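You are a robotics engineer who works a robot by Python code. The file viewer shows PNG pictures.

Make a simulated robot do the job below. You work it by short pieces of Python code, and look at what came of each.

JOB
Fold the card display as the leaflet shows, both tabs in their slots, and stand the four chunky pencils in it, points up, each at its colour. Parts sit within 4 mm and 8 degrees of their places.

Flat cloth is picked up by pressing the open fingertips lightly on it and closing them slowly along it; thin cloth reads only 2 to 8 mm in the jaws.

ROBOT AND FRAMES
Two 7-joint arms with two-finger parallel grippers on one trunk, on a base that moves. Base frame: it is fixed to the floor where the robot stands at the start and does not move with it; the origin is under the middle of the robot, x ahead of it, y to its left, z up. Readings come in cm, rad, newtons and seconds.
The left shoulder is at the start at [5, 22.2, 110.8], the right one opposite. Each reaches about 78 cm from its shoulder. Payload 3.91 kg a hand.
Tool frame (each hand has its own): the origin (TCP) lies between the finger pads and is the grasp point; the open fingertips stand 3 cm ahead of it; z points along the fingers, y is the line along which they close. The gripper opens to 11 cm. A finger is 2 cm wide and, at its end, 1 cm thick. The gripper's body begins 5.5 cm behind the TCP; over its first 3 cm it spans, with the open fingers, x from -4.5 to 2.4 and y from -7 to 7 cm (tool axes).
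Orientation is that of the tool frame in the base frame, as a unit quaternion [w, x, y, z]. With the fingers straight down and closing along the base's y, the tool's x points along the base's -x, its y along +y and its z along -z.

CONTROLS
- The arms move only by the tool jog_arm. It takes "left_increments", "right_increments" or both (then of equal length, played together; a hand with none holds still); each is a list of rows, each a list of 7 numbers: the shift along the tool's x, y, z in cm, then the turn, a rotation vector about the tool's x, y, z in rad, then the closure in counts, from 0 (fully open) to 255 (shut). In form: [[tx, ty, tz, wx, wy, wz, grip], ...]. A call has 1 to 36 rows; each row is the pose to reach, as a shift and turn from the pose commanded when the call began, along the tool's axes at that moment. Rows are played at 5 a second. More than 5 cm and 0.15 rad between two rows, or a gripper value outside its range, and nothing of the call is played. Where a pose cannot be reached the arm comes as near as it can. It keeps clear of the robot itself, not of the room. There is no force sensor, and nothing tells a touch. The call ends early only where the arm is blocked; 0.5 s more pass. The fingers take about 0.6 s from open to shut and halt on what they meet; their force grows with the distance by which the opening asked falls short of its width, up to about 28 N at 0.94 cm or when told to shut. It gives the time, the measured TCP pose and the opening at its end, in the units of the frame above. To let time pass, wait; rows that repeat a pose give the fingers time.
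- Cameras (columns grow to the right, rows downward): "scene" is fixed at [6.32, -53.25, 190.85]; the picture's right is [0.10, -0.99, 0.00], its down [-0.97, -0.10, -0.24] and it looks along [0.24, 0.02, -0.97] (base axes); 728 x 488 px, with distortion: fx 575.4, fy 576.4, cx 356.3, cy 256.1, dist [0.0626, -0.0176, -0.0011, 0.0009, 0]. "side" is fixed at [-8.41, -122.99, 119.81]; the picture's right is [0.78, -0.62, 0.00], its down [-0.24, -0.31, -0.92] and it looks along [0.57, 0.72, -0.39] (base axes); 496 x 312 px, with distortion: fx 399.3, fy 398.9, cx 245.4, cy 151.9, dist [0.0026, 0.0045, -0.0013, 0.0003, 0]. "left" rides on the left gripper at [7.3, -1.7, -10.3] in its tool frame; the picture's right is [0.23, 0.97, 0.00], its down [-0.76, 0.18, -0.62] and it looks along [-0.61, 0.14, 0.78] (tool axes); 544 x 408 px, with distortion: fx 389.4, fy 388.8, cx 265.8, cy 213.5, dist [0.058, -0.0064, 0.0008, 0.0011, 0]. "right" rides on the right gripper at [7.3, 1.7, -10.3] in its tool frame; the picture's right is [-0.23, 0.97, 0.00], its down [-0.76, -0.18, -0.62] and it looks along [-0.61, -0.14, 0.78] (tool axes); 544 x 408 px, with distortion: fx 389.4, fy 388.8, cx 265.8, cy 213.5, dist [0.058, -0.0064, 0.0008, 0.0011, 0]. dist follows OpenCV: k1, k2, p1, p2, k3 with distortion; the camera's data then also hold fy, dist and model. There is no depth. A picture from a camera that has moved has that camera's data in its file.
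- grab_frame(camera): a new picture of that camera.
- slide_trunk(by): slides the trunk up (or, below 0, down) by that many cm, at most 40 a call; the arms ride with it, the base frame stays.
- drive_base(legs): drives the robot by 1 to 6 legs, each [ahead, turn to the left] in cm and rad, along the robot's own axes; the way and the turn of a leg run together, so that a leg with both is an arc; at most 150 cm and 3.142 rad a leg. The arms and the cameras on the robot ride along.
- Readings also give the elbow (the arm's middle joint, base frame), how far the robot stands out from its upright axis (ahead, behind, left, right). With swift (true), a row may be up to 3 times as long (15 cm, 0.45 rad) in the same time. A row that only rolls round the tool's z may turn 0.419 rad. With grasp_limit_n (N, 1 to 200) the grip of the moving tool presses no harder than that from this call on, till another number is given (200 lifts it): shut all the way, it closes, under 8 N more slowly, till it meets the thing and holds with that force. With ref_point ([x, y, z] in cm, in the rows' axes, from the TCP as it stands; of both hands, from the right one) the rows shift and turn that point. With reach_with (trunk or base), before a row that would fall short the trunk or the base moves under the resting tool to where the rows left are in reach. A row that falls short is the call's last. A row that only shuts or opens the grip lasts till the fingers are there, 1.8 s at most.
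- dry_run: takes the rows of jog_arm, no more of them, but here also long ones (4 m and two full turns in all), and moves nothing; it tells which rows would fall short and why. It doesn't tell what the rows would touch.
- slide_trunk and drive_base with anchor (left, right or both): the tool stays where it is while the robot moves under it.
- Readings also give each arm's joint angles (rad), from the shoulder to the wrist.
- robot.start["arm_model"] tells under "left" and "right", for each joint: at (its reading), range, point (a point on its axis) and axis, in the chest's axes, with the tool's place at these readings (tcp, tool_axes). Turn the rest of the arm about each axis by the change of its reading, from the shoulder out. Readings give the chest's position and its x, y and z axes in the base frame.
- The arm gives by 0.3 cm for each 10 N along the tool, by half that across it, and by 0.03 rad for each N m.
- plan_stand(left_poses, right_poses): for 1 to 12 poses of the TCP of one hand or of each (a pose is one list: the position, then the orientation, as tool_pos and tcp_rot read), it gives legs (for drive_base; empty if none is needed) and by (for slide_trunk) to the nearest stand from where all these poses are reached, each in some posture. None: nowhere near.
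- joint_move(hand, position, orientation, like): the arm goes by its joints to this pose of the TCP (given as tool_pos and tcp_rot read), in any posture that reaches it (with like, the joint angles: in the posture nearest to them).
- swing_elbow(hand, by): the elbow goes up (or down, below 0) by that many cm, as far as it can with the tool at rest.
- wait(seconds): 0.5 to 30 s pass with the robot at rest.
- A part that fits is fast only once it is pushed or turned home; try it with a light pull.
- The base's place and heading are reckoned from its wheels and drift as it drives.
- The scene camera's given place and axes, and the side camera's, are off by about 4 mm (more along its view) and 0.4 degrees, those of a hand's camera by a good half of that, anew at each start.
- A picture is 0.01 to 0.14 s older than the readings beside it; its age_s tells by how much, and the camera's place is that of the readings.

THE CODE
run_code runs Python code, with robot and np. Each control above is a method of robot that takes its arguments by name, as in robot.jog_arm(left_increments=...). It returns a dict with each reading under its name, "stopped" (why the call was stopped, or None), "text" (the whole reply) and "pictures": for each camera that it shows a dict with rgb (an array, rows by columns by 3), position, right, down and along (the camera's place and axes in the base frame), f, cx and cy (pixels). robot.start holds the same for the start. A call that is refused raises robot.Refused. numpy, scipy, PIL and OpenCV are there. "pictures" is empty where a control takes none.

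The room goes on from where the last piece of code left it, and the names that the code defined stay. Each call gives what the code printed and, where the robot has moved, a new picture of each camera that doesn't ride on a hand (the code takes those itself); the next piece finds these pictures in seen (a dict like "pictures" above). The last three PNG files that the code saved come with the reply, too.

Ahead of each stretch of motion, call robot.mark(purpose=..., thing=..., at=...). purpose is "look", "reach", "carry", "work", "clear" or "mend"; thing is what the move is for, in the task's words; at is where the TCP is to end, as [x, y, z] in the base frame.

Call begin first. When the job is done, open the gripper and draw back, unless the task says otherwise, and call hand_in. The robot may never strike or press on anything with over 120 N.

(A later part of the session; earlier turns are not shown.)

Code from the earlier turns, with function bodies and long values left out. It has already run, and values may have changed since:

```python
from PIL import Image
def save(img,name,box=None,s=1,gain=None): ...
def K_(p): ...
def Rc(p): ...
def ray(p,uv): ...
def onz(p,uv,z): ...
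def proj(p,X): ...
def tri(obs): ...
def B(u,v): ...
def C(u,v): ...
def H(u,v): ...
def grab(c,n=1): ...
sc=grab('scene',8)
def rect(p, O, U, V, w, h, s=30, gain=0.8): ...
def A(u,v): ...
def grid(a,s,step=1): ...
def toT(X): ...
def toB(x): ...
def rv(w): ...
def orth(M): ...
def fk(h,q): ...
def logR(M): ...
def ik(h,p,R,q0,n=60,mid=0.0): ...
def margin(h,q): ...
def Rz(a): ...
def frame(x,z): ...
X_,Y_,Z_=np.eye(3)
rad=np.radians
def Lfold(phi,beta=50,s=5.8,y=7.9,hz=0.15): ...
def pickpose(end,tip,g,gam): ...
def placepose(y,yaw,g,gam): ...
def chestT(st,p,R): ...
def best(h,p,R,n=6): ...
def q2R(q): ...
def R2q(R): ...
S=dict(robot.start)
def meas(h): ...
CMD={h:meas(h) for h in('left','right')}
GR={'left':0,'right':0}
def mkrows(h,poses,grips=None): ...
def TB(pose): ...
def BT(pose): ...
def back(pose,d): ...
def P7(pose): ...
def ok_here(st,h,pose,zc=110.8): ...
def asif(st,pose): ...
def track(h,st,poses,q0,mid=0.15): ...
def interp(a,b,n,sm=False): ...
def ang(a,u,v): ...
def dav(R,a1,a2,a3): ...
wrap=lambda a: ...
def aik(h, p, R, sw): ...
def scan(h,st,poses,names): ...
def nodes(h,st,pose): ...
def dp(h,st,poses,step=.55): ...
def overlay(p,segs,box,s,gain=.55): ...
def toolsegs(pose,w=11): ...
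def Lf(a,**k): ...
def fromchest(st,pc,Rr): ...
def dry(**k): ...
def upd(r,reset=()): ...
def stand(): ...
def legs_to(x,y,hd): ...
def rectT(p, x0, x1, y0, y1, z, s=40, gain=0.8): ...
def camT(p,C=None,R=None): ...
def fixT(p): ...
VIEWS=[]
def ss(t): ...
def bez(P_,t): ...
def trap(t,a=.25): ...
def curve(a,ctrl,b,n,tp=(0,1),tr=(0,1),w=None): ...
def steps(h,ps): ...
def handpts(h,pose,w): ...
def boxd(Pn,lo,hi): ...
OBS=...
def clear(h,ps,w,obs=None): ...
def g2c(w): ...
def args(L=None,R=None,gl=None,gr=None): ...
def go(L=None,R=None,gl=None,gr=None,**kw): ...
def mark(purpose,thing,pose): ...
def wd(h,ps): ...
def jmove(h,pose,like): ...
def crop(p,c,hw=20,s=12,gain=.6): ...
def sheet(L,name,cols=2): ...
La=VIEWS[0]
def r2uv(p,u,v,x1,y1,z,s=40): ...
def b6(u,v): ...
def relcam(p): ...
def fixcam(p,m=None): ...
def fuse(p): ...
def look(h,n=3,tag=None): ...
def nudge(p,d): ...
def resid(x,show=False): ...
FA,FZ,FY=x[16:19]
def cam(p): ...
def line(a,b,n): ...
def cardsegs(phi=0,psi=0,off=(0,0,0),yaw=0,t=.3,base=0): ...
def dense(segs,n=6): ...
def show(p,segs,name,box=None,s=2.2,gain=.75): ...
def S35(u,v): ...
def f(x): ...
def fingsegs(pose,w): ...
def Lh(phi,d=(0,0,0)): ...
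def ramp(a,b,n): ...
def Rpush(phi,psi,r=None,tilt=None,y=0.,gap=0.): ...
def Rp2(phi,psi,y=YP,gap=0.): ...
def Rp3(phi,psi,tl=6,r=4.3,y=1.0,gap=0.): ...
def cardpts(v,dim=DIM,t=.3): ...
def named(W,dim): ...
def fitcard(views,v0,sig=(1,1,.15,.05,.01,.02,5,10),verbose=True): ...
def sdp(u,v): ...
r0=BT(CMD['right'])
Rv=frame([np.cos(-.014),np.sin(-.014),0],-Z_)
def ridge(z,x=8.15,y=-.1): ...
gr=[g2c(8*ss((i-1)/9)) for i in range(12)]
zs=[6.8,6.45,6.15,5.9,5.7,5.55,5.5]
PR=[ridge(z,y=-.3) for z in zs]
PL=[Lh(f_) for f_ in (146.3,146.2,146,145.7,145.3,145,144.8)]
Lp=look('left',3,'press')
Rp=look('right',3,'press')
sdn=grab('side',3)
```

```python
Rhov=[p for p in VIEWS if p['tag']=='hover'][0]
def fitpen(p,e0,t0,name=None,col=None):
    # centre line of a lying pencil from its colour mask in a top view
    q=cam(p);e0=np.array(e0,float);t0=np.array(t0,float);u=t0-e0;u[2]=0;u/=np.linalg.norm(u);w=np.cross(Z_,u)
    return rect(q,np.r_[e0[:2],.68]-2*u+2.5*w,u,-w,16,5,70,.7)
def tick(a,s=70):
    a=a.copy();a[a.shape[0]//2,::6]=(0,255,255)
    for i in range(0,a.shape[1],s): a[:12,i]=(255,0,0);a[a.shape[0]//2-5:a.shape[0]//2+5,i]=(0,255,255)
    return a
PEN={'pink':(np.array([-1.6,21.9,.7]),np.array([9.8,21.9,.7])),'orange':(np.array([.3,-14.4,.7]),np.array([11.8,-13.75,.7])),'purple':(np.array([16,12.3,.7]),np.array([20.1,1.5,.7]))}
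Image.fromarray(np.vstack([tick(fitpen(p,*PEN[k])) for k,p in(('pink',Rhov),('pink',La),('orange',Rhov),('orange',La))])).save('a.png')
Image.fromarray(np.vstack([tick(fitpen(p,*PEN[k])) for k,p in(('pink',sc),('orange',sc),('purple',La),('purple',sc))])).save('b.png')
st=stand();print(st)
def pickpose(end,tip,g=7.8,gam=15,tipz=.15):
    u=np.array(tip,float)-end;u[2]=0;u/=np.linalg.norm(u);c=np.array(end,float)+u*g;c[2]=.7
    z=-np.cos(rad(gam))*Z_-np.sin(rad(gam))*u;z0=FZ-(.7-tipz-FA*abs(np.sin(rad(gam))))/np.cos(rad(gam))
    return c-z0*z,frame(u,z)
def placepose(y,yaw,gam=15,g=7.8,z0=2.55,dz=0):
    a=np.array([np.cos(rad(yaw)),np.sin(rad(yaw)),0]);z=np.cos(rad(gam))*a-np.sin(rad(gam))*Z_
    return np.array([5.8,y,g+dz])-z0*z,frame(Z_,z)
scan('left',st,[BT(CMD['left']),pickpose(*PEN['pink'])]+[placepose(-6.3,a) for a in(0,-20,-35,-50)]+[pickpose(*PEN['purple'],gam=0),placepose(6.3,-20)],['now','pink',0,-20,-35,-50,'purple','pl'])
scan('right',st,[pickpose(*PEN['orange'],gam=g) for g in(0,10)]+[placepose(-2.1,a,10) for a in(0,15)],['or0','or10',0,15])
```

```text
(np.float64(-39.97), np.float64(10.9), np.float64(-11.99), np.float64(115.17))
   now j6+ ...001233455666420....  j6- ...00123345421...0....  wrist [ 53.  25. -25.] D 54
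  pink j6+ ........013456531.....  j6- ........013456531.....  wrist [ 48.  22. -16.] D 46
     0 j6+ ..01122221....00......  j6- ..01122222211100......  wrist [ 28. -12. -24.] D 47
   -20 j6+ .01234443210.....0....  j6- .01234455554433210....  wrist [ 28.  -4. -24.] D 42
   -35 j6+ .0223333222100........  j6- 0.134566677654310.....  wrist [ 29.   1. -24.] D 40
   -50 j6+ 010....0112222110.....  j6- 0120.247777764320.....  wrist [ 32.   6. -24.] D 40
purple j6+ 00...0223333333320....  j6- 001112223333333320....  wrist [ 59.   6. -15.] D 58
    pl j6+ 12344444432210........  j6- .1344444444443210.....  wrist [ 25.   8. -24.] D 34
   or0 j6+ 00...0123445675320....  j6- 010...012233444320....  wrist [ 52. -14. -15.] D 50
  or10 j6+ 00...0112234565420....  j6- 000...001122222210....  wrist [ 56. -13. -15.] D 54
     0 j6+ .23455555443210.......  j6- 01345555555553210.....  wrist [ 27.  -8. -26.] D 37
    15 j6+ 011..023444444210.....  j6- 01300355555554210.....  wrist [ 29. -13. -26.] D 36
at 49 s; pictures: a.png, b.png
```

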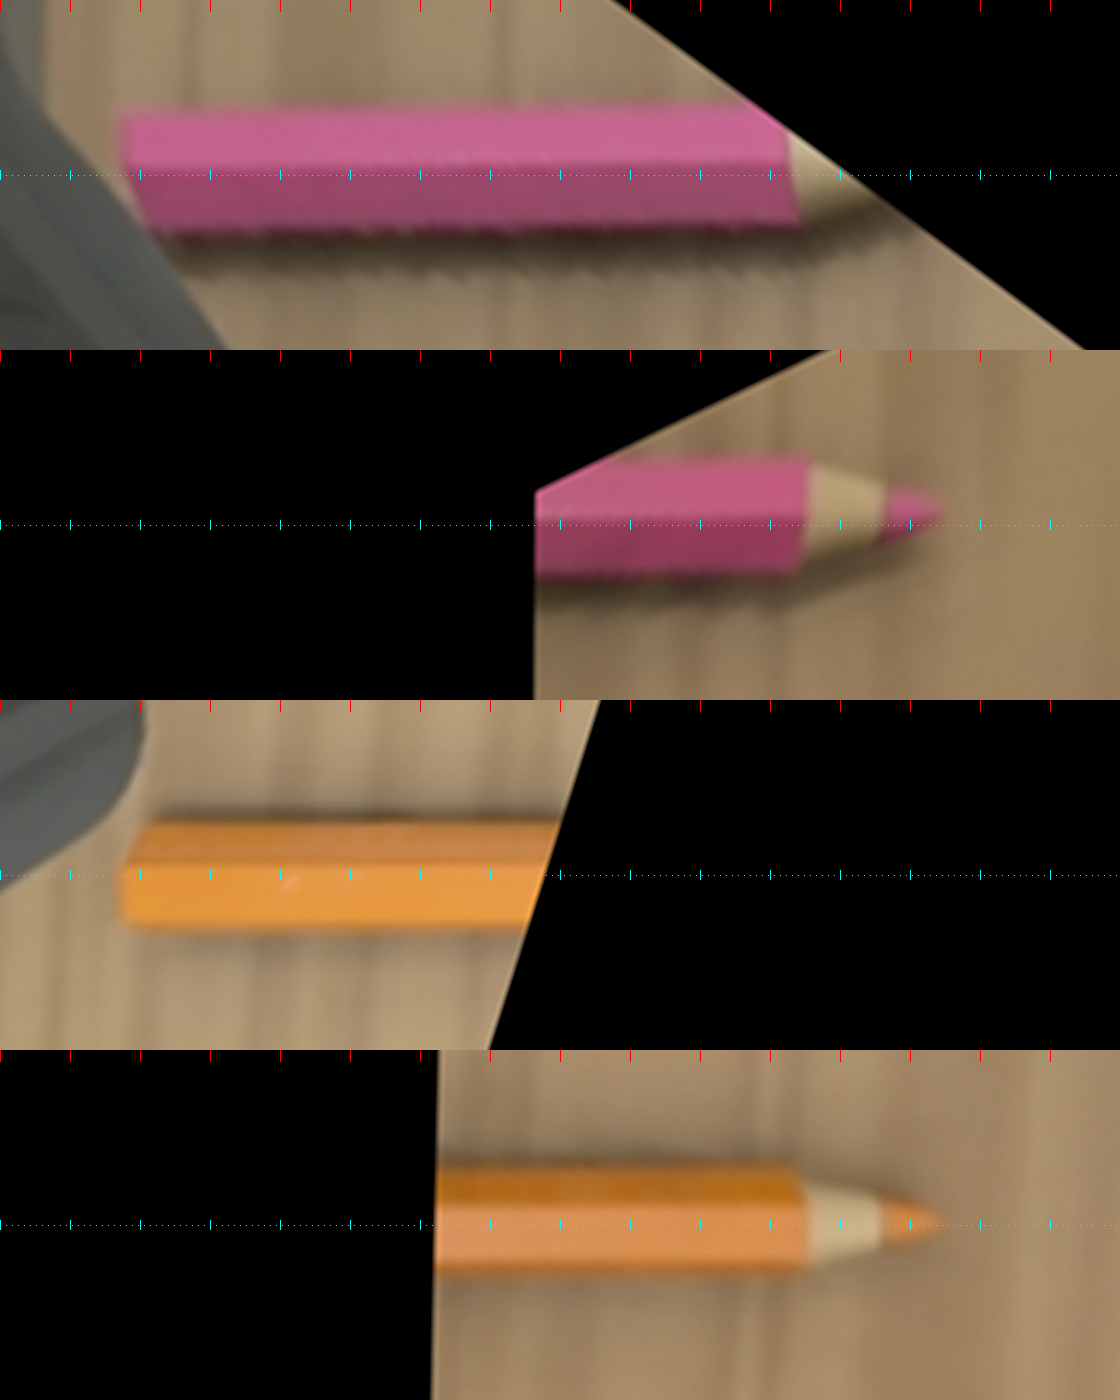

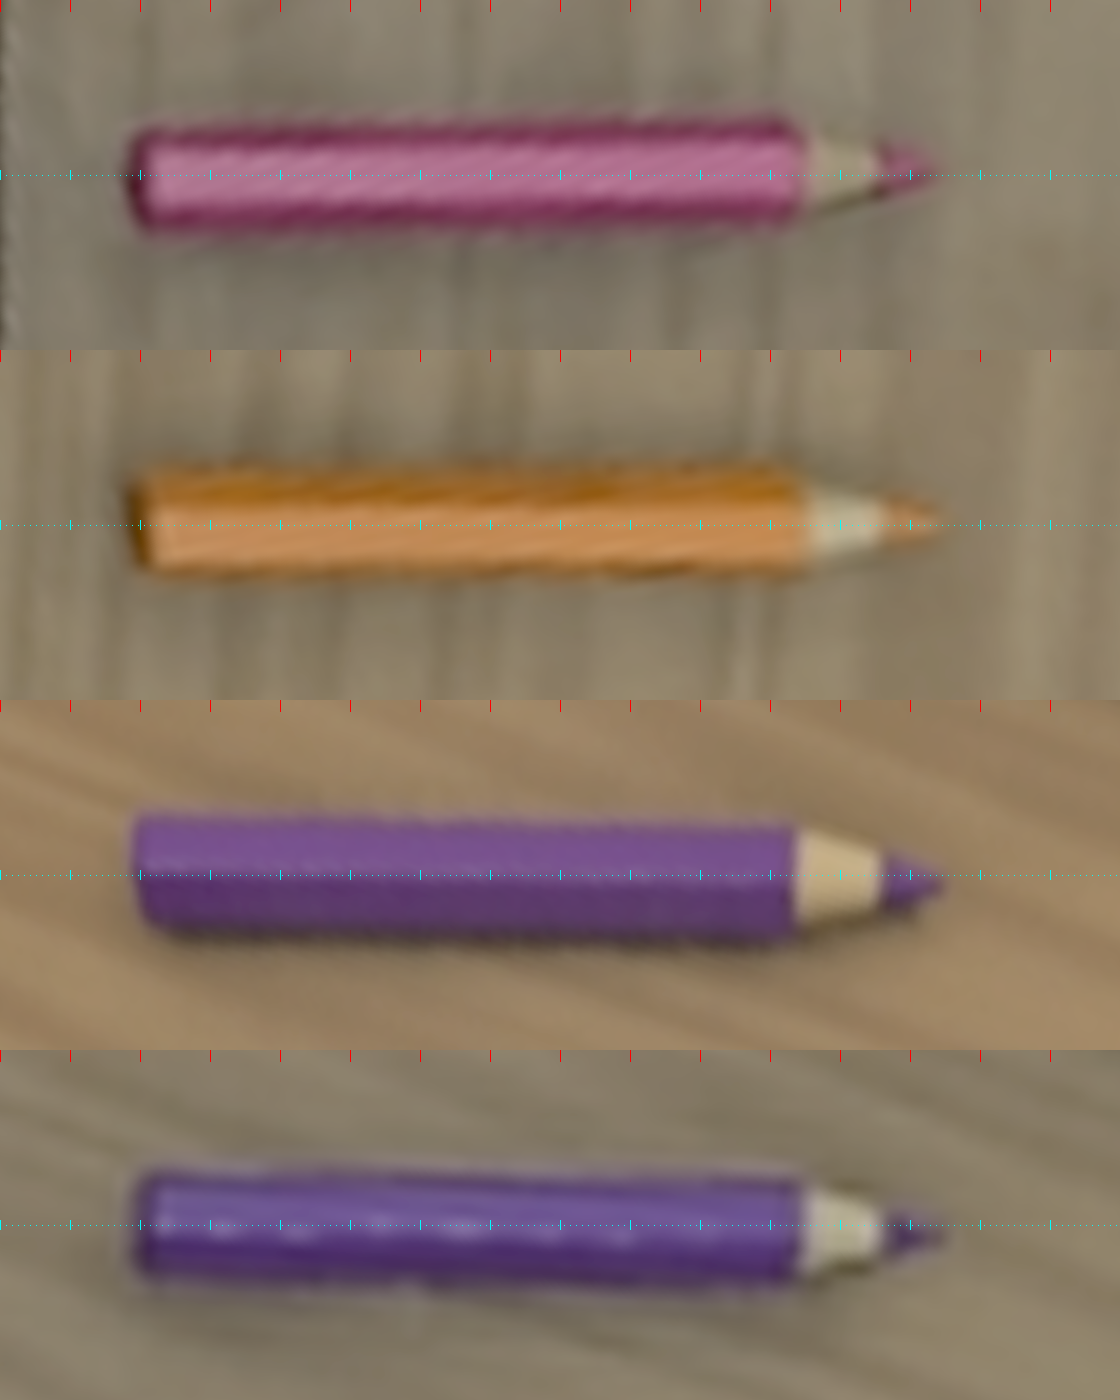

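```python
PEN={'pink':(np.array([-1.62,21.95,.7]),np.array([9.85,22.03,.7])),'orange':(np.array([.28,-14.4,.7]),np.array([11.77,-13.7,.7])),'purple':(np.array([16.05,12.33,.7]),np.array([19.93,1.47,.7]))}
def up(pose,d): return pose[0]+np.array(d if hasattr(d,'__len__') else [0,0,d]),pose[1]
l0=BT(CMD['left']);nout=l0[1][:,1];print(nout)
l1=up(l0,.1*nout);l2=up(l1,[.25,3.0,.2])
gp=pickpose(*PEN['pink'],gam=15);hp=back(gp,4.5)
PL=[up(l0,.05*nout),l1,l1]+[up(l1,np.array([.25,3.0,.2])*t) for t in(.12,.38,.7,1.)]
n2=15
tt=[(i+1)/n2 for i in range(n2)];w=logR(l2[1].T@hp[1])
PL+=[(bez([l2[0],l2[0]+[.3,3.5,1.2],hp[0]+[0,-3,1.5],hp[0]],1-(1-t)**1.6),l2[1]@rv(w*trap(t))) for t in tt]
gl=[g2c(.75)]*7+[g2c(.75+3.5*ss(t*1.3)) for t in tt]
go_=pickpose(*PEN['orange'],gam=10);ho=back(go_,4.5);r0=BT(CMD['right'])
PR=[r0]*7+curve(r0,[r0[0]+[0,0,4],ho[0]+[0,2,7]],ho,n2);gr=[GR['right']]*7+[g2c(8-4*ss((t-.2)*1.6)) for t in tt]
ob={k:v for k,v in OBS.items() if k!='card'};ob['purple']=((15.2,1,0),(20.5,13,1.4));ob['pink']=((-2,21.1,0),(10,22.8,1.4));ob['peg']=((11.6,-20.2,0),(13.6,-18.2,3));ob['nut']=((2,28,0),(5.5,31.5,2));ob['y3']=((17.8,26,0),(20.2,28.6,3.2));ob['sleeve']=((9,34.5,0),(12.5,38,6))
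def dispd(Pn,dx=0):
    # distance of points from the folded display (as a solid prism)
    x=Pn[:,0]-dx;d2=np.maximum.reduce([(Pn[:,2]-.35)*.819-x*.574,x-8.4,-x-.2]);return np.hypot(np.maximum(d2,0),np.maximum(np.abs(Pn[:,1])-9,0)).min()
print(steps('left',PL),steps('right',PR));print(clear('left',PL[3:],.75,ob));print(clear('right',PR[8:],4.5,ob))
print([round(dispd(handpts('left',p,11*(1-g/255))),1) for p,g in zip(PL,gl)]);print([round(dispd(handpts('right',p,11*(1-g/255))),1) for p,g in zip(PR,gr)])
print(dry(**args(PL,PR,gl,gr)))
pp=placepose(-6.3,-35);print(dry(**args(PL[6::3]+[hp,gp,up(gp,5),up(pp,6),pp])))
po=placepose(-2.1,10,10);print(dry(**args(None,PR[6::3]+[ho,go_,up(go_,5),up(po,6),po])))
```

```text
[-0.576 -0.     0.817]
(np.float64(1.15), np.float64(0.14)) (np.float64(1.69), np.float64(0.017))
{'table': np.float64(1.79), 'fixture': np.float64(28.89), 'y1': np.float64(14.42), 'y2': np.float64(21.35), 'wall': np.float64(62.86), 'purple': np.float64(2.57), 'pink': np.float64(2.23), 'peg': np.float64(26.07), 'nut': np.float64(5.51), 'y3': np.float64(3.44), 'sleeve': np.float64(6.22), 'leaflet': np.float64(8.1)}
{'table': np.float64(4.47), 'fixture': np.float64(3.15), 'y1': np.float64(4.96), 'y2': np.float64(9.78), 'wall': np.float64(93.55), 'purple': np.float64(7.55), 'pink': np.float64(18.78), 'peg': np.float64(2.49), 'nut': np.float64(25.48), 'y3': np.float64(24.85), 'sleeve': np.float64(30.78), 'leaflet': np.float64(9.5)}
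[np.float64(0.0), np.float64(0.0), np.float64(0.0), np.float64(0.0), np.float64(0.0), np.float64(0.1), np.float64(1.0), np.float64(2.1), np.float64(3.1), np.float64(4.0), np.float64(4.8), np.float64(5.4), np.float64(5.8), np.float64(6.3), np.float64(6.7), np.float64(7.1), np.float64(7.6), np.float64(8.1), np.float64(8.5), np.float64(8.3), np.float64(8.4), np.float64(8.5)]
[np.float64(0.0), np.float64(0.0), np.float64(0.0), np.float64(0.0), np.float64(0.0), np.float64(0.0), np.float64(0.0), np.float64(0.1), np.float64(0.5), np.float64(0.7), np.float64(0.8), np.float64(1.0), np.float64(1.4), np.float64(1.6), np.float64(1.7), np.float64(1.5), np.float64(1.1), np.float64(1.2), np.float64(1.3), np.float64(1.6), np.float64(1.9), np.float64(1.9)]
left hand would fall short: row 16, 17, 18, 19, 20, 21, 22 (row 16: joint 3, 7 at its end (1 is at the shoulder); short by 0.3 cm and 0.07 rad; another posture of the arm reaches the last pose; with reach_with the robot looks for a place from which the rows are in reach)
left hand would fall short: row 4, 5, 6, 7, 8, 9, 10, 11 (row 4: joint 3, 7 at its end (1 is at the shoulder); short by 0.3 cm and 0.07 rad; another posture of the arm reaches the last pose; with reach_with the robot looks for a place from which the rows are in reach)
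right hand would fall short: row 10, 11 (row 10: joint 5 at its end (1 is at the shoulder); short by 4.2 cm and 0.489 rad; another posture of the arm reaches the last pose; with reach_with the robot looks for a place from which the rows are in reach)
at 49 s; pictures: scene, side
```

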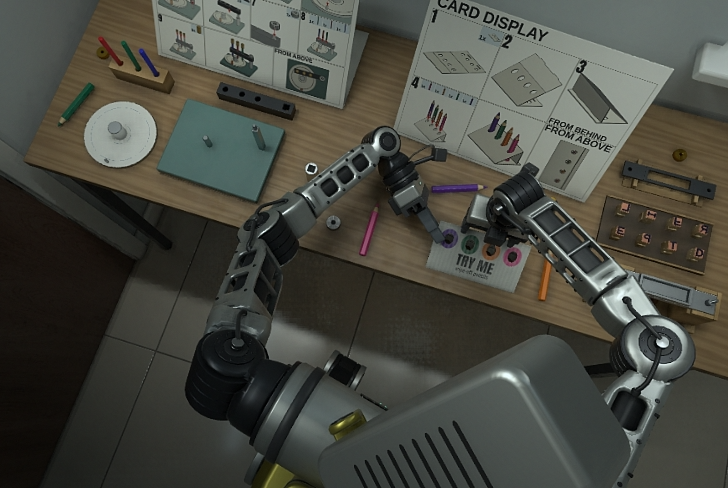

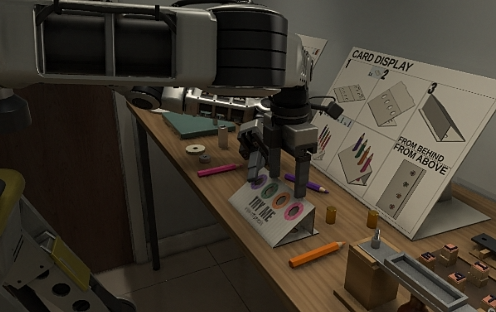

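```python
def sols(h,pose,sws=(30,60,90,120),st=None,name=''):
    st=st or stand();print(h,name)
    for sw in sws:
        print('   sw',sw,' | '.join(str(q.round(1)) for q,e,w in aik(h,*chestT(st,*pose),rad(sw))))
def flip(pose): return pose[0],pose[1]@Rz(np.pi)
sols('left',gp,name='pink pick');sols('left',pp,name='pink place -35');sols('left',placepose(-6.3,-55),name='pink place -55');sols('left',placepose(-6.3,-10),name='pink place -10')
sols('right',go_,name='orange pick');sols('right',po,name='orange place 10');sols('right',placepose(-2.1,40,10),name='orange place 40');sols('right',placepose(-2.1,-15,10),name='orange place -15')
```

```text
left pink pick
   sw 30 
   sw 60 [ 0.8  0.6 -0.9  1.5 -2.   1.8  0.9] | [ 0.8  0.6 -0.9  1.5  1.2 -1.8 -2.2]
   sw 90 [ 1.2  0.7 -1.6  1.5 -1.6  1.5  1. ] | [ 1.2  0.7 -1.6  1.5  1.6 -1.5 -2.2]
   sw 120 [ 1.6  0.6 -2.2  1.5 -1.2  1.1  0.9] | [ 1.6  0.6 -2.2  1.5  2.  -1.1 -2.2]
left pink place -35
   sw 30 [ 0.4  0.2 -1.1  1.8  2.5  0.9  1.1] | [ 0.4  0.2 -1.1  1.8 -0.6 -0.9 -2.1]
   sw 60 [ 0.8  0.3 -1.5  1.8  2.6  1.1  1.5] | [ 0.8  0.3 -1.5  1.8 -0.5 -1.1 -1.7]
   sw 90 [ 1.2  0.2 -2.   1.8  2.8  1.3  1.9] | [ 1.2  0.2 -2.   1.8 -0.4 -1.3 -1.3]
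   sw 120 [ 1.5  0.  -2.4  1.8 -0.1 -1.4 -0.8]
left pink place -55
   sw 30 [ 0.3  0.3 -0.9  1.8  0.1 -0.5 -2.8]
   sw 60 [ 0.7  0.5 -1.4  1.8  2.8  0.5  1.2] | [ 0.7  0.5 -1.4  1.8 -0.4 -0.5 -1.9]
   sw 90 [ 1.1  0.4 -1.9  1.8  2.6  0.7  1.8] | [ 1.1  0.4 -1.9  1.8 -0.6 -0.7 -1.3]
   sw 120 [ 1.5  0.2 -2.4  1.8  2.6  1.   2.3] | [ 1.5  0.2 -2.4  1.8 -0.5 -1.  -0.8]
left pink place -10
   sw 30 [ 0.5 -0.  -1.3  1.6  2.3  1.4  1.4] | [ 0.5 -0.  -1.3  1.6 -0.8 -1.4 -1.8]
   sw 60 [ 0.8  0.  -1.6  1.6  2.7  1.6  1.7] | [ 0.8  0.  -1.6  1.6 -0.5 -1.6 -1.5]
   sw 90 [ 1.2 -0.1 -2.   1.6 -0.1 -1.7 -1.1]
   sw 120 [ 1.5 -0.3 -2.3  1.6 -2.8  1.7  2.4] | [ 1.5 -0.3 -2.3  1.6  0.3 -1.7 -0.8]
right orange pick
   sw 30 [ 0.9  0.1 -0.6  1.  -2.6  1.9  0.1] | [ 0.9  0.1 -0.6  1.   0.5 -1.9 -3. ]
   sw 60 [ 1.1  0.3 -1.1  1.  -2.1  1.7  0.3] | [ 1.1  0.3 -1.1  1.   1.  -1.7 -2.8]
   sw 90 [ 1.3  0.3 -1.6  1.  -1.6  1.5  0.4] | [ 1.3  0.3 -1.6  1.   1.5 -1.5 -2.7]
   sw 120 [ 1.5  0.2 -2.2  1.  -1.2  1.2  0.4] | [ 1.5  0.2 -2.2  1.   2.  -1.2 -2.8]
right orange place 10
   sw 30 [ 0.1  0.4 -0.8  2.   2.5  0.6  1.1] | [ 0.1  0.4 -0.8  2.  -0.7 -0.6 -2.1]
   sw 60 [ 0.5  0.6 -1.3  2.   2.4  0.9  1.5] | [ 0.5  0.6 -1.3  2.  -0.8 -0.9 -1.6]
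   sw 90 [ 1.1  0.6 -2.   2.   2.5  1.2  1.9] | [ 1.1  0.6 -2.   2.  -0.7 -1.2 -1.2]
   sw 120 [ 1.4  0.3 -2.4  2.   2.7  1.4  2.3] | [ 1.4  0.3 -2.4  2.  -0.5 -1.4 -0.8]
right orange place 40
   sw 30 [ 0.1  0.4 -0.4  1.8 -1.8  0.5 -0.9] | [ 0.1  0.4 -0.4  1.8  1.3 -0.5  2.2]
   sw 60 [ 0.4  0.7 -0.9  1.8 -1.8  0.1 -0.6] | [ 0.4  0.7 -0.9  1.8  1.3 -0.1  2.5]
   sw 90 [ 0.9  0.8 -1.6  1.8  1.8  0.3  2.4] | [ 0.9  0.8 -1.6  1.8 -1.4 -0.3 -0.7]
   sw 120 [ 1.4  0.7 -2.3  1.8  1.9  0.7  2.6] | [ 1.4  0.7 -2.3  1.8 -1.3 -0.7 -0.5]
right orange place -15
   sw 30 [ 0.3  0.3 -1.1  1.8  2.2  1.3  1.4] | [ 0.3  0.3 -1.1  1.8 -1.  -1.3 -1.8]
   sw 60 [ 0.7  0.4 -1.6  1.8  2.5  1.6  1.7] | [ 0.7  0.4 -1.6  1.8 -0.7 -1.6 -1.5]
   sw 90 [ 1.1  0.2 -2.1  1.8  2.8  1.8  2. ] | [ 1.1  0.2 -2.1  1.8 -0.3 -1.8 -1.1]
   sw 120 [ 1.5 -0.  -2.4  1.8  0.1 -1.8 -0.7]
at 49 s; pictures: none, as the robot has not moved
```

```python
PL=[up(l0,.05*nout),l1,l1]+[up(l1,np.array([.25,3.0,.2])*t) for t in(.12,.38,.7,1.)]
l3=(np.array([7.5,18.5,10.5]),frame([.62,-.72,.3],[-.42,-.42,-.8]));n2=12
tt=[(i+1)/n2 for i in range(n2)];w=logR(l2[1].T@l3[1])
PL+=[(bez([l2[0],l2[0]+[.3,3.2,1.0],l3[0]],1-(1-t)**1.6),l2[1]@rv(w*trap(t))) for t in tt]
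gl=[g2c(.75)]*7+[g2c(.75+3.5*ss(t*1.2)) for t in tt]
PR=[r0]*7+curve(r0,[r0[0]+[0,0,5],ho[0]+[0,2,7.5]],ho,n2);gr=[GR['right']]*7+[g2c(8-4*ss((t-.2)*1.6)) for t in tt]
print(steps('left',PL),steps('right',PR));print(clear('left',PL[3:],.75,ob),clear('left',PL[-5:],4.3,ob))
print([float(round(dispd(handpts('right',p,11*(1-g/255))),1)) for p,g in zip(PR,gr)])
d=dry(**args(PL,PR,gl,gr));print(d)
if d.startswith('every'):
    mark('clear','card display',PL[-1]);go(PL,PR,gl,gr)
    Lp=look('left',3,'rel');Rp=look('right',3,'orange hover');sdn=grab('side',3)
    save(Rp['rgb'],'a.png',None,2.2,.8);save(Lp['rgb'],'b.png',None,2.2,.8);save(sdn['rgb'],'c.png',(215,160,335,260),9,.7)
```

```text
(np.float64(0.97), np.float64(0.063)) (np.float64(2.13), np.float64(0.021))
{'table': np.float64(1.79), 'fixture': np.float64(28.89), 'y1': np.float64(14.42), 'y2': np.float64(21.35), 'wall': np.float64(64.18), 'purple': np.float64(2.57), 'pink': np.float64(2.23), 'peg': np.float64(26.07), 'nut': np.float64(7.37), 'y3': np.float64(3.47), 'sleeve': np.float64(6.26), 'leaflet': np.float64(8.1)} {'table': np.float64(4.66), 'fixture': np.float64(35.86), 'y1': np.float64(22.06), 'y2': np.float64(28.09), 'wall': np.float64(65.15), 'purple': np.float64(8.06), 'pink': np.float64(4.66), 'peg': np.float64(33.93), 'nut': np.float64(9.61), 'y3': np.float64(8.17), 'sleeve': np.float64(10.27), 'leaflet': np.float64(12.2)}
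[0.0, 0.0, 0.0, 0.0, 0.0, 0.0, 0.0, 0.2, 0.7, 0.7, 1.5, 2.0, 2.2, 2.0, 1.4, 1.2, 1.4, 1.8, 1.9]
every row is in reach
left at [ 7.47 18.45 10.33] err [-0.03 -0.05 -0.17] rot err [-0.003 -0.005  0.003] w 4.29 q [0.93, 0.682, -0.923, 1.395, 1.7, -1.676, 2.916] elbow [-7. 45. 24.]
right at [  9.24 -13.94   7.67] err [-0.04 -0.09  0.08] rot err [ 0.004 -0.001  0.002] w 4.04 q [1.466, 0.312, -1.794, 1.002, -1.442, 1.459, 0.41] elbow [-13. -25.  34.]
left joints allow a turn about the tool's z of [5.934, 0.0]
right joints allow a turn about the tool's z of [2.618, -3.316]
t 53.7 chest [-5.72, -54.79, 115.25]
at 54 s; pictures: scene, side, a.png, b.png, c.png
```

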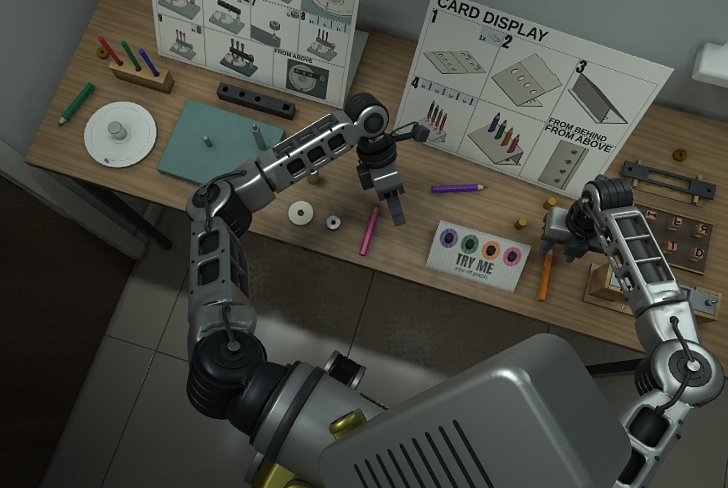

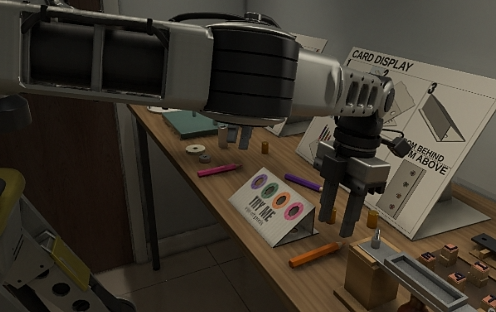

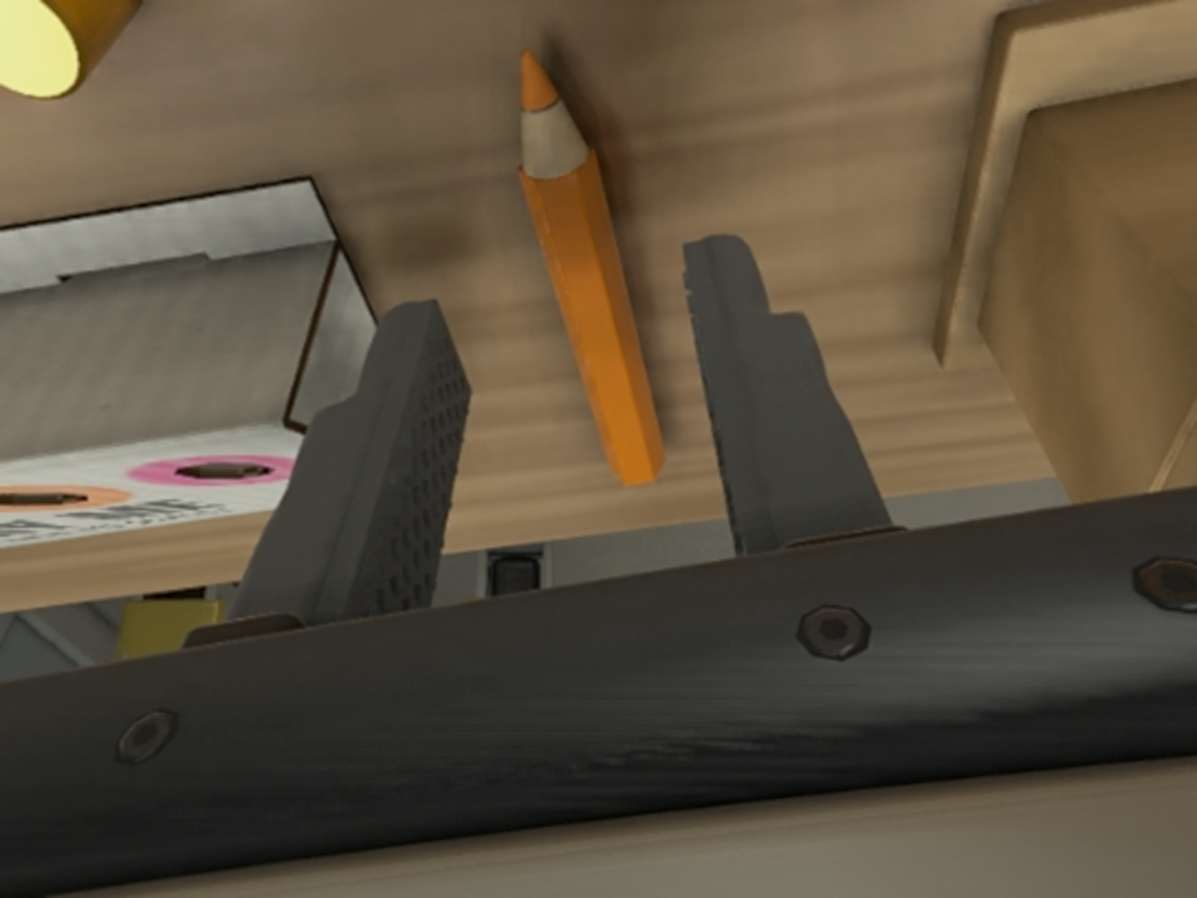

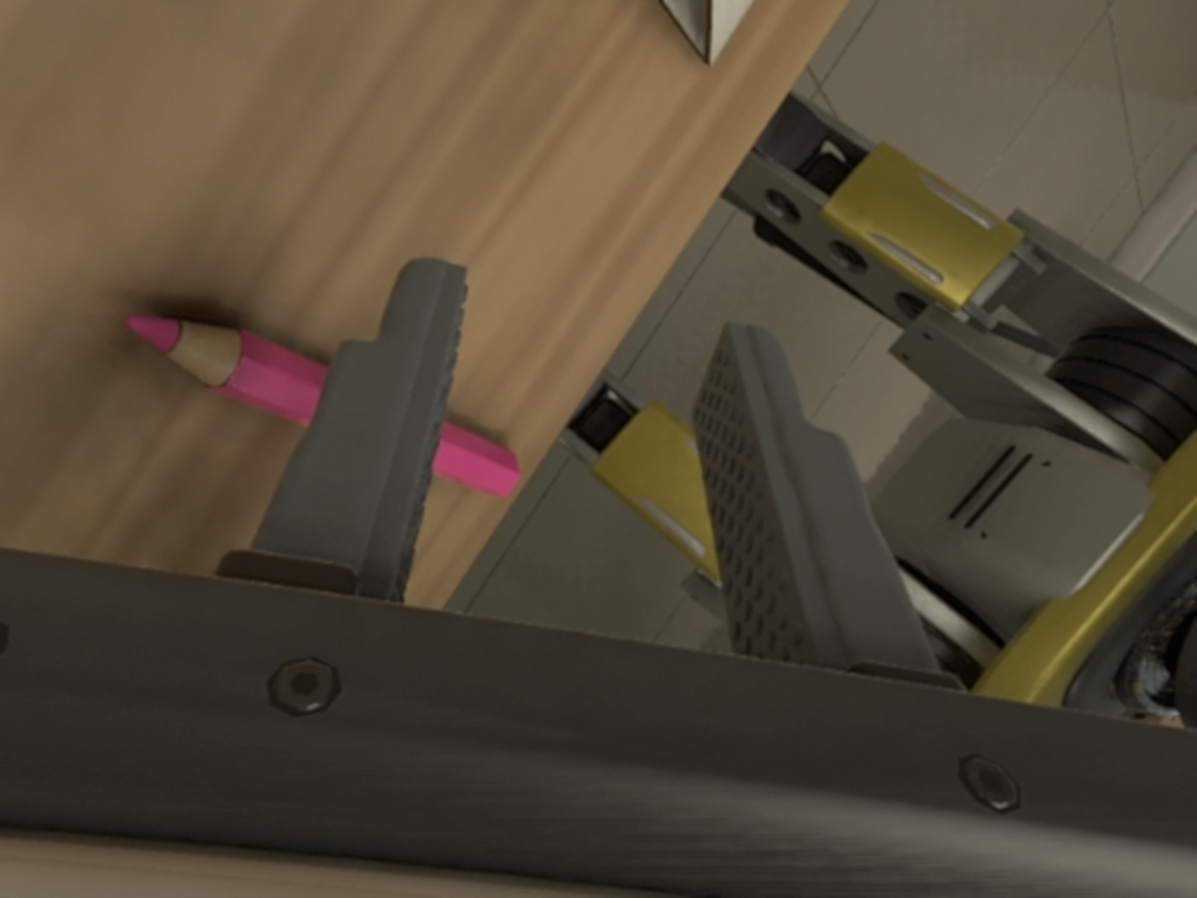

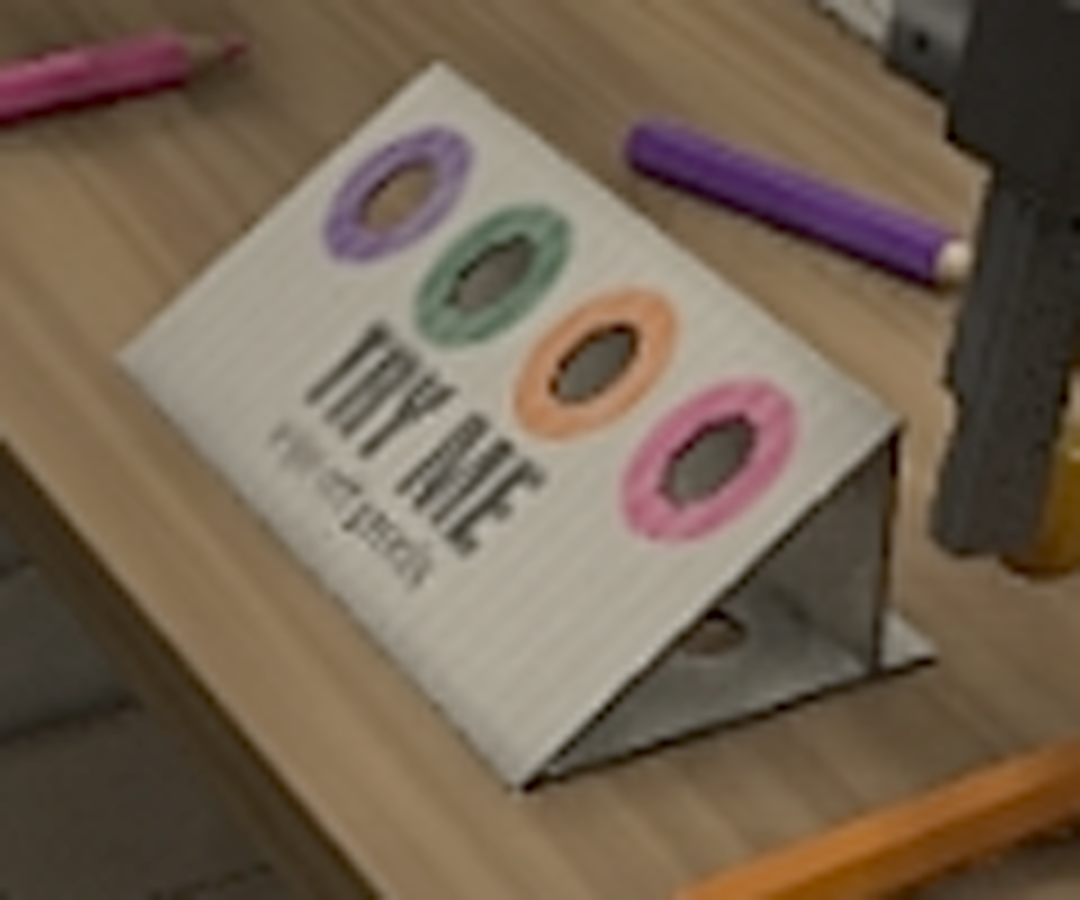

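```python
def jpath(h,q1,n=16,q0=None,st=None):
    q0=np.array(S[h+'_joint angles']) if q0 is None else np.array(q0);st=st or stand()
    return [fromchest(st,*fk(h,q0+(np.array(q1)-q0)*t)[:2]) for t in np.linspace(0,1,n+1)[1:]]
def pick(h,pose,sw,near,st=None):
    so=aik(h,*chestT(st or stand(),*pose),rad(sw));return min((q for q,e,w in so),key=lambda q:np.abs(q-np.array(near)).sum())
q1=pick('left',hp,85,[1.2,.7,-1.6,1.5,1.6,-1.5,-2.2]);JP=jpath('left',q1,24)
print(q1,clear('left',JP,4.3,ob),min(dispd(handpts('left',p,4.3)) for p in JP))
mark('reach','pink pencil',hp);jmove('left',hp,q1)
Lp=look('left',3,'pink hover');save(Lp['rgb'],'a.png',None,2.2,.8)
Image.fromarray(np.vstack([tick(fitpen(Lp,*PEN['pink'])),tick(fitpen(Rp,*PEN['orange']))])).save('b.png')
```

```text
[ 1.242  0.722 -1.456  1.491  1.551 -1.594 -2.166] {'table': np.float64(4.29), 'fixture': np.float64(35.47), 'y1': np.float64(21.44), 'y2': np.float64(27.52), 'wall': np.float64(66.59), 'purple': np.float64(8.54), 'pink': np.float64(2.98), 'peg': np.float64(33.61), 'nut': np.float64(4.12), 'y3': np.float64(9.15), 'sleeve': np.float64(8.97), 'leaflet': np.float64(12.4)} 6.043570828418185
left at [ 7.97 21.96  7.47] err [-0.04 -0.05 -0.07] [0.    0.004 0.   ] [1.206, 0.716, -1.401, 1.487, 1.525, -1.623, -2.168] elbow [-5. 44. 29.] t 59.7 [-5.71, -54.88, 115.17]
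at 60 s; pictures: scene, side, a.png, b.png
```

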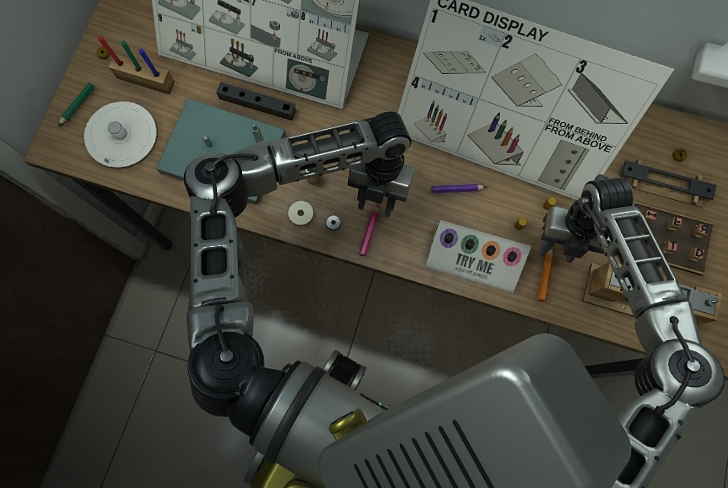

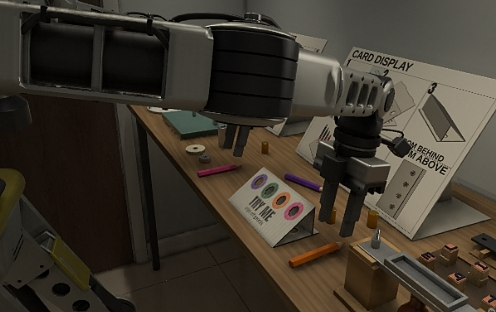

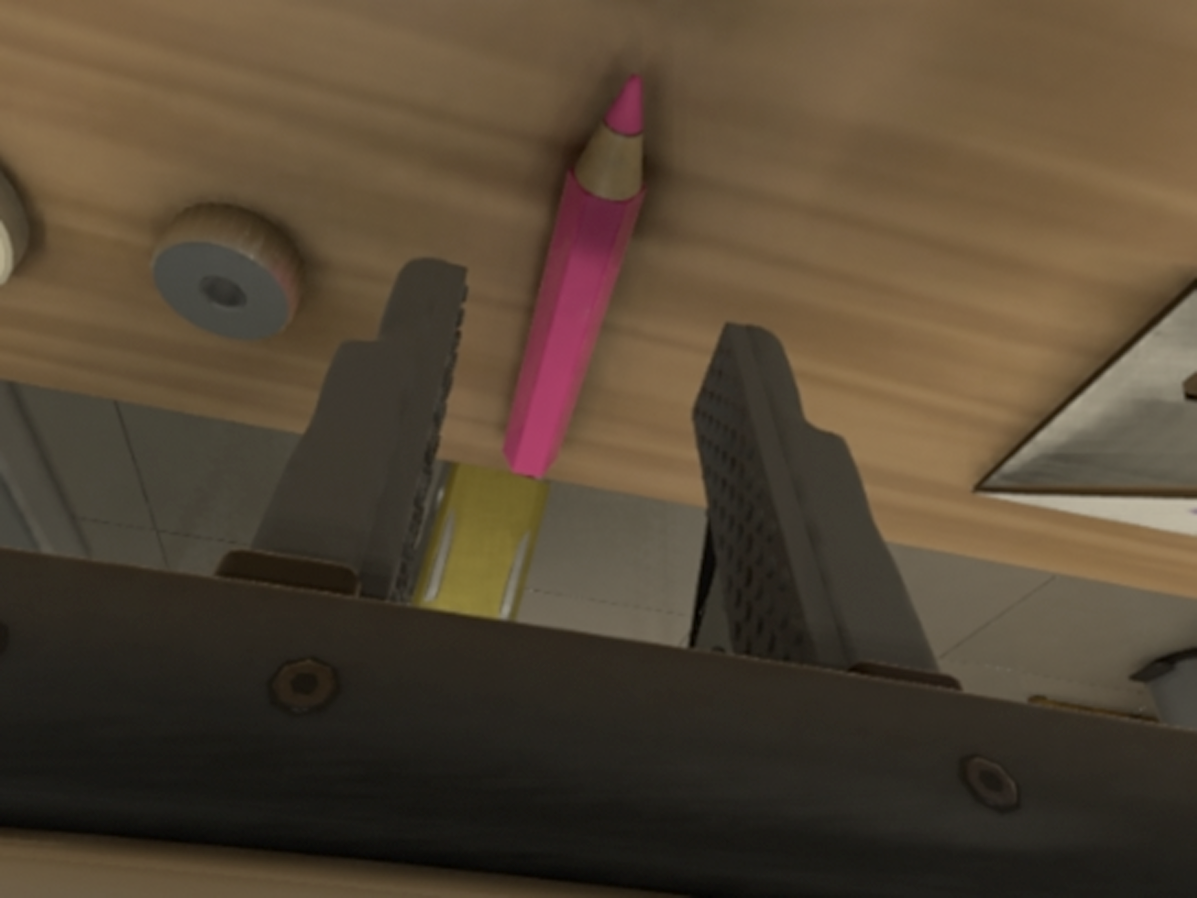

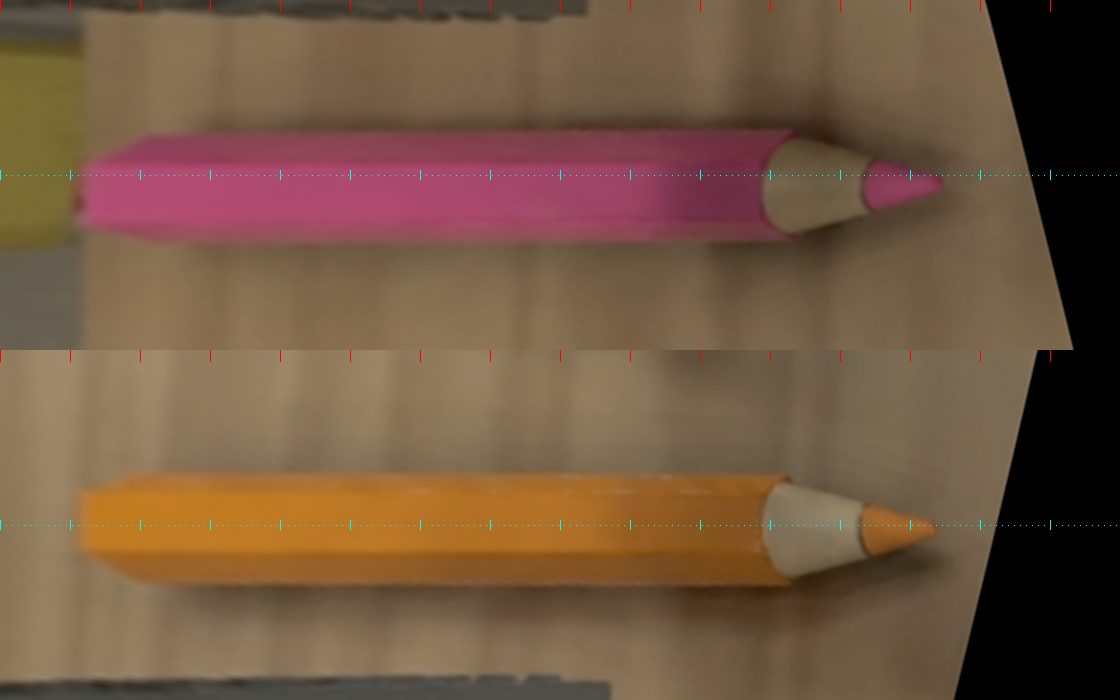

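```python
PEN['pink']=(np.array([-1.62,21.80,.7]),np.array([9.85,21.90,.7]));PEN['orange']=(np.array([.25,-14.45,.7]),np.array([11.7,-13.78,.7]))
gp=pickpose(*PEN['pink'],gam=15,tipz=.22)
PL=line(BT(CMD['left']),gp,7)+[gp];gl=[g2c(4.3-1.7*ss((i+1)/7)) for i in range(7)]+[255]
mark('reach','pink pencil',gp);go(PL,None,gl)
Lp=look('left',3,'pink grasp');save(Lp['rgb'],'a.png',None,2.2,.8)
Image.fromarray(tick(fitpen(Lp,*PEN['pink']))).save('b.png')
```

```text
left at [ 6.77 21.86  3.32] err [-0.1  -0.01  0.06] rot err [0.001 0.002 0.001] w 1.45 q [1.127, 0.707, -1.428, 1.485, 1.468, -1.543, -2.162] elbow [-5. 45. 27.]
left joints allow a turn about the tool's z of [0.698, -5.236]
t 61.9 chest [-5.71, -54.88, 115.16]
at 62 s; pictures: scene, side, a.png, b.png
```

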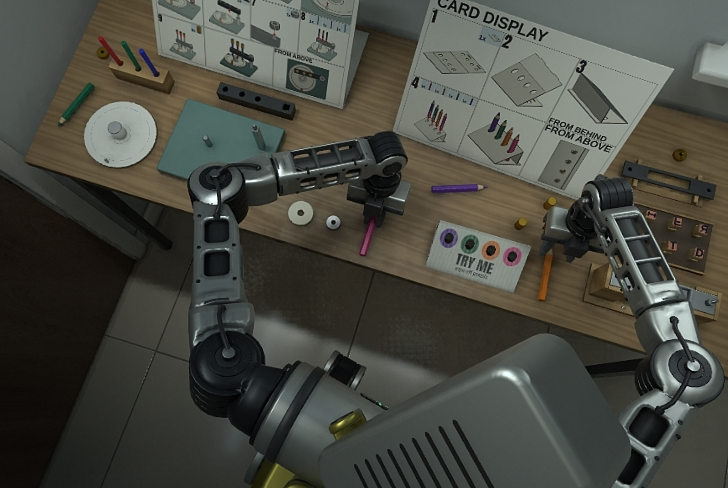

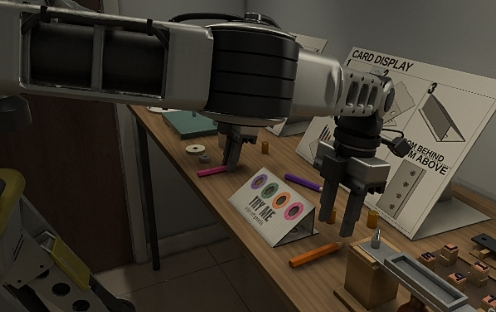

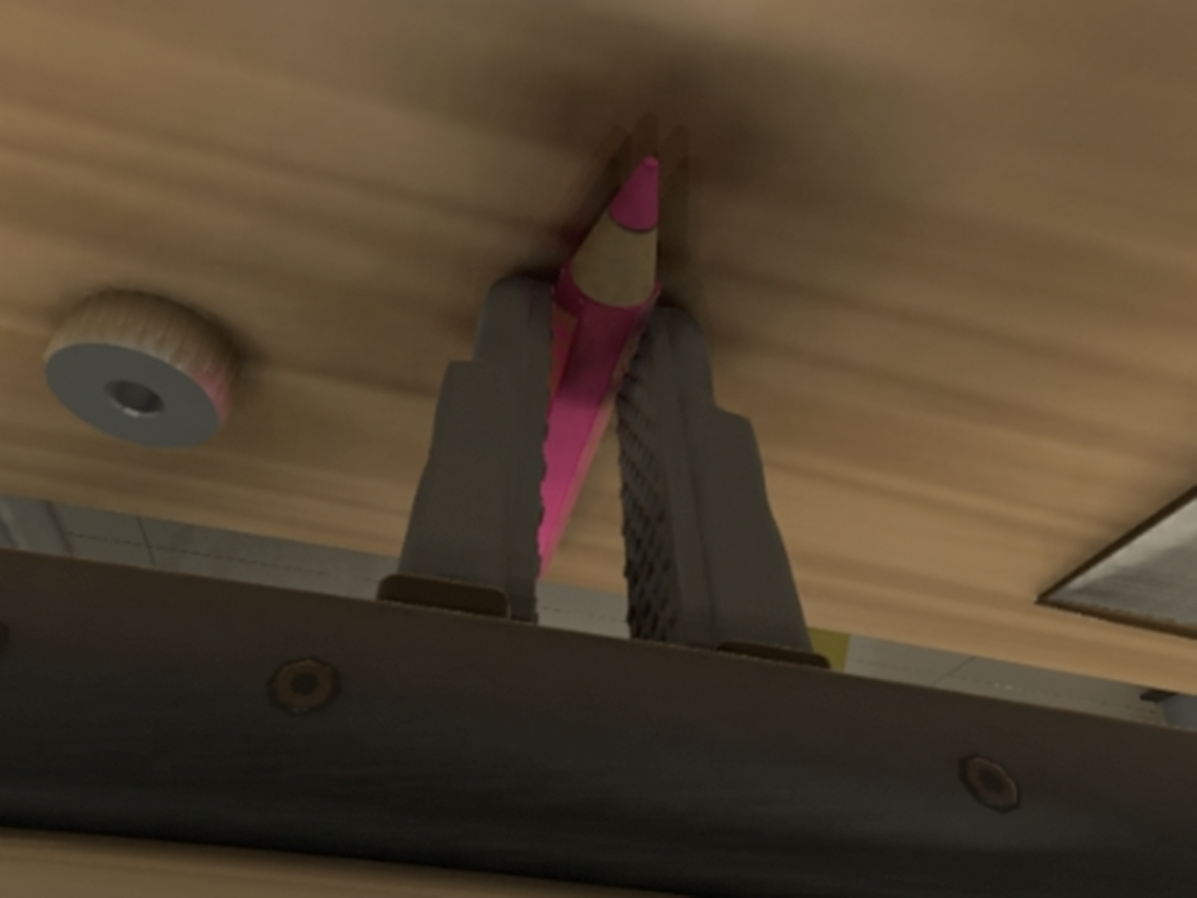

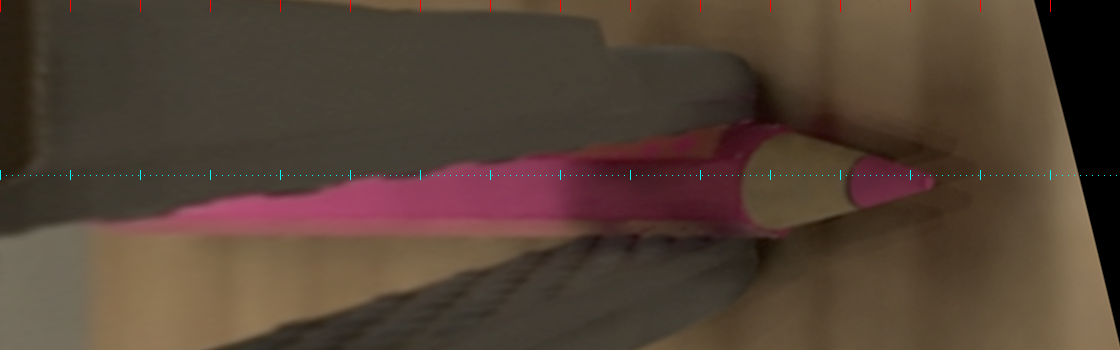

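```python
def inhand(h,end,tip):
    p,R=BT(VIEWS[-1]['tool']) if VIEWS[-1]['hand']==h else BT(meas(h));p=(p+BT(CMD[h])[0])/2;R=BT(CMD[h])[1]
    u=np.array(tip)-end;u[2]=0;u/=np.linalg.norm(u);e=R.T@(np.r_[end[:2],.68]-p);e[1]=0;u=R.T@u;u[1]=0;return e,u/np.linalg.norm(u)
IH={'left':inhand('left',*PEN['pink'])};print(IH)
def hold(h,end,yaw):
    e,u=IH[h];a=np.array([np.cos(rad(yaw)),np.sin(rad(yaw)),0])
    Rw=np.array([Z_,np.cross(a,Z_),a]).T;Rt=np.array([u,Y_,np.cross(u,Y_)]).T;R=Rw@Rt.T
    return np.array(end,float)-R@e,R
def penpts(h,pose,n=7):
    e,u=IH[h];return (e+np.linspace(0,11.5,n)[:,None]*u)@pose[1].T+pose[0]
DOFF=np.array([0.12,0.05,0]);DYAW=0.
def hole(i,z): return DOFF+Rz(DYAW)@np.array([5.79,(6.3,2.1,-2.1,-6.3)[i-1],z])
A1=hold('left',hole(4,4.9)+[-1.7,0,0],-25);l0=BT(CMD['left']);N=24
PL=curve(l0,[l0[0]+[0,0,9],(-1,10,17),A1[0]+[-2,1.5,2.5]],A1,N,tr=(.12,.95))
print(steps('left',PL),wd('left',PL));print('pen z',[float(round(penpts('left',p)[:,2].min(),1)) for p in PL]);print('pen-display',[float(round(dispd(penpts('left',p),.12),1)) for p in PL])
print('hand-display',min(dispd(handpts('left',p,1.5)) for p in PL),clear('left',PL[3:],1.5,{k:v for k,v in ob.items() if k!='pink'}))
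fin=[hold('left',hole(4,z),-25) for z in(4.9,2,0)]
print('at the end',dispd(handpts('left',fin[-1],2.2)),clear('left',fin,2.2,{'table':ob['table']}),'hand-hand',min(np.linalg.norm(handpts('left',p,1.5)[:,None]-handpts('right',BT(CMD['right']),4)[None],axis=2).min() for p in PL+fin))
print(dry(**args(PL+fin)))
```

```text
{'left': (array([-7.425,  0.   ,  4.731]), array([ 0.966,  0.   , -0.259]))}
(np.float64(2.29), np.float64(0.108)) (np.float64(31.1), np.float64(45.8))
pen z [0.8, 1.3, 2.1, 3.0, 4.0, 5.0, 5.9, 6.4, 6.7, 6.9, 7.0, 7.0, 7.0, 6.8, 6.7, 6.4, 6.2, 5.9, 5.6, 5.4, 5.2, 5.1, 4.9, 4.9]
pen-display [12.8, 12.8, 12.7, 12.5, 12.0, 11.0, 9.7, 8.4, 7.5, 7.0, 7.3, 7.3, 7.0, 6.6, 6.1, 5.5, 4.8, 3.9, 3.1, 2.5, 2.0, 1.6, 1.4, 1.4]
hand-display 6.306672380804446 {'table': np.float64(2.62), 'fixture': np.float64(13.68), 'y1': np.float64(11.84), 'y2': np.float64(17.39), 'wall': np.float64(71.64), 'purple': np.float64(10.76), 'peg': np.float64(15.71), 'nut': np.float64(4.9), 'y3': np.float64(9.31), 'sleeve': np.float64(8.89), 'leaflet': np.float64(12.8)}
at the end 1.2660810520387682 {'table': np.float64(5.47), 'leaflet': np.float64(18.0)} hand-hand 2.0110530424269593
every row is in reach
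at 62 s; pictures: scene, side
```

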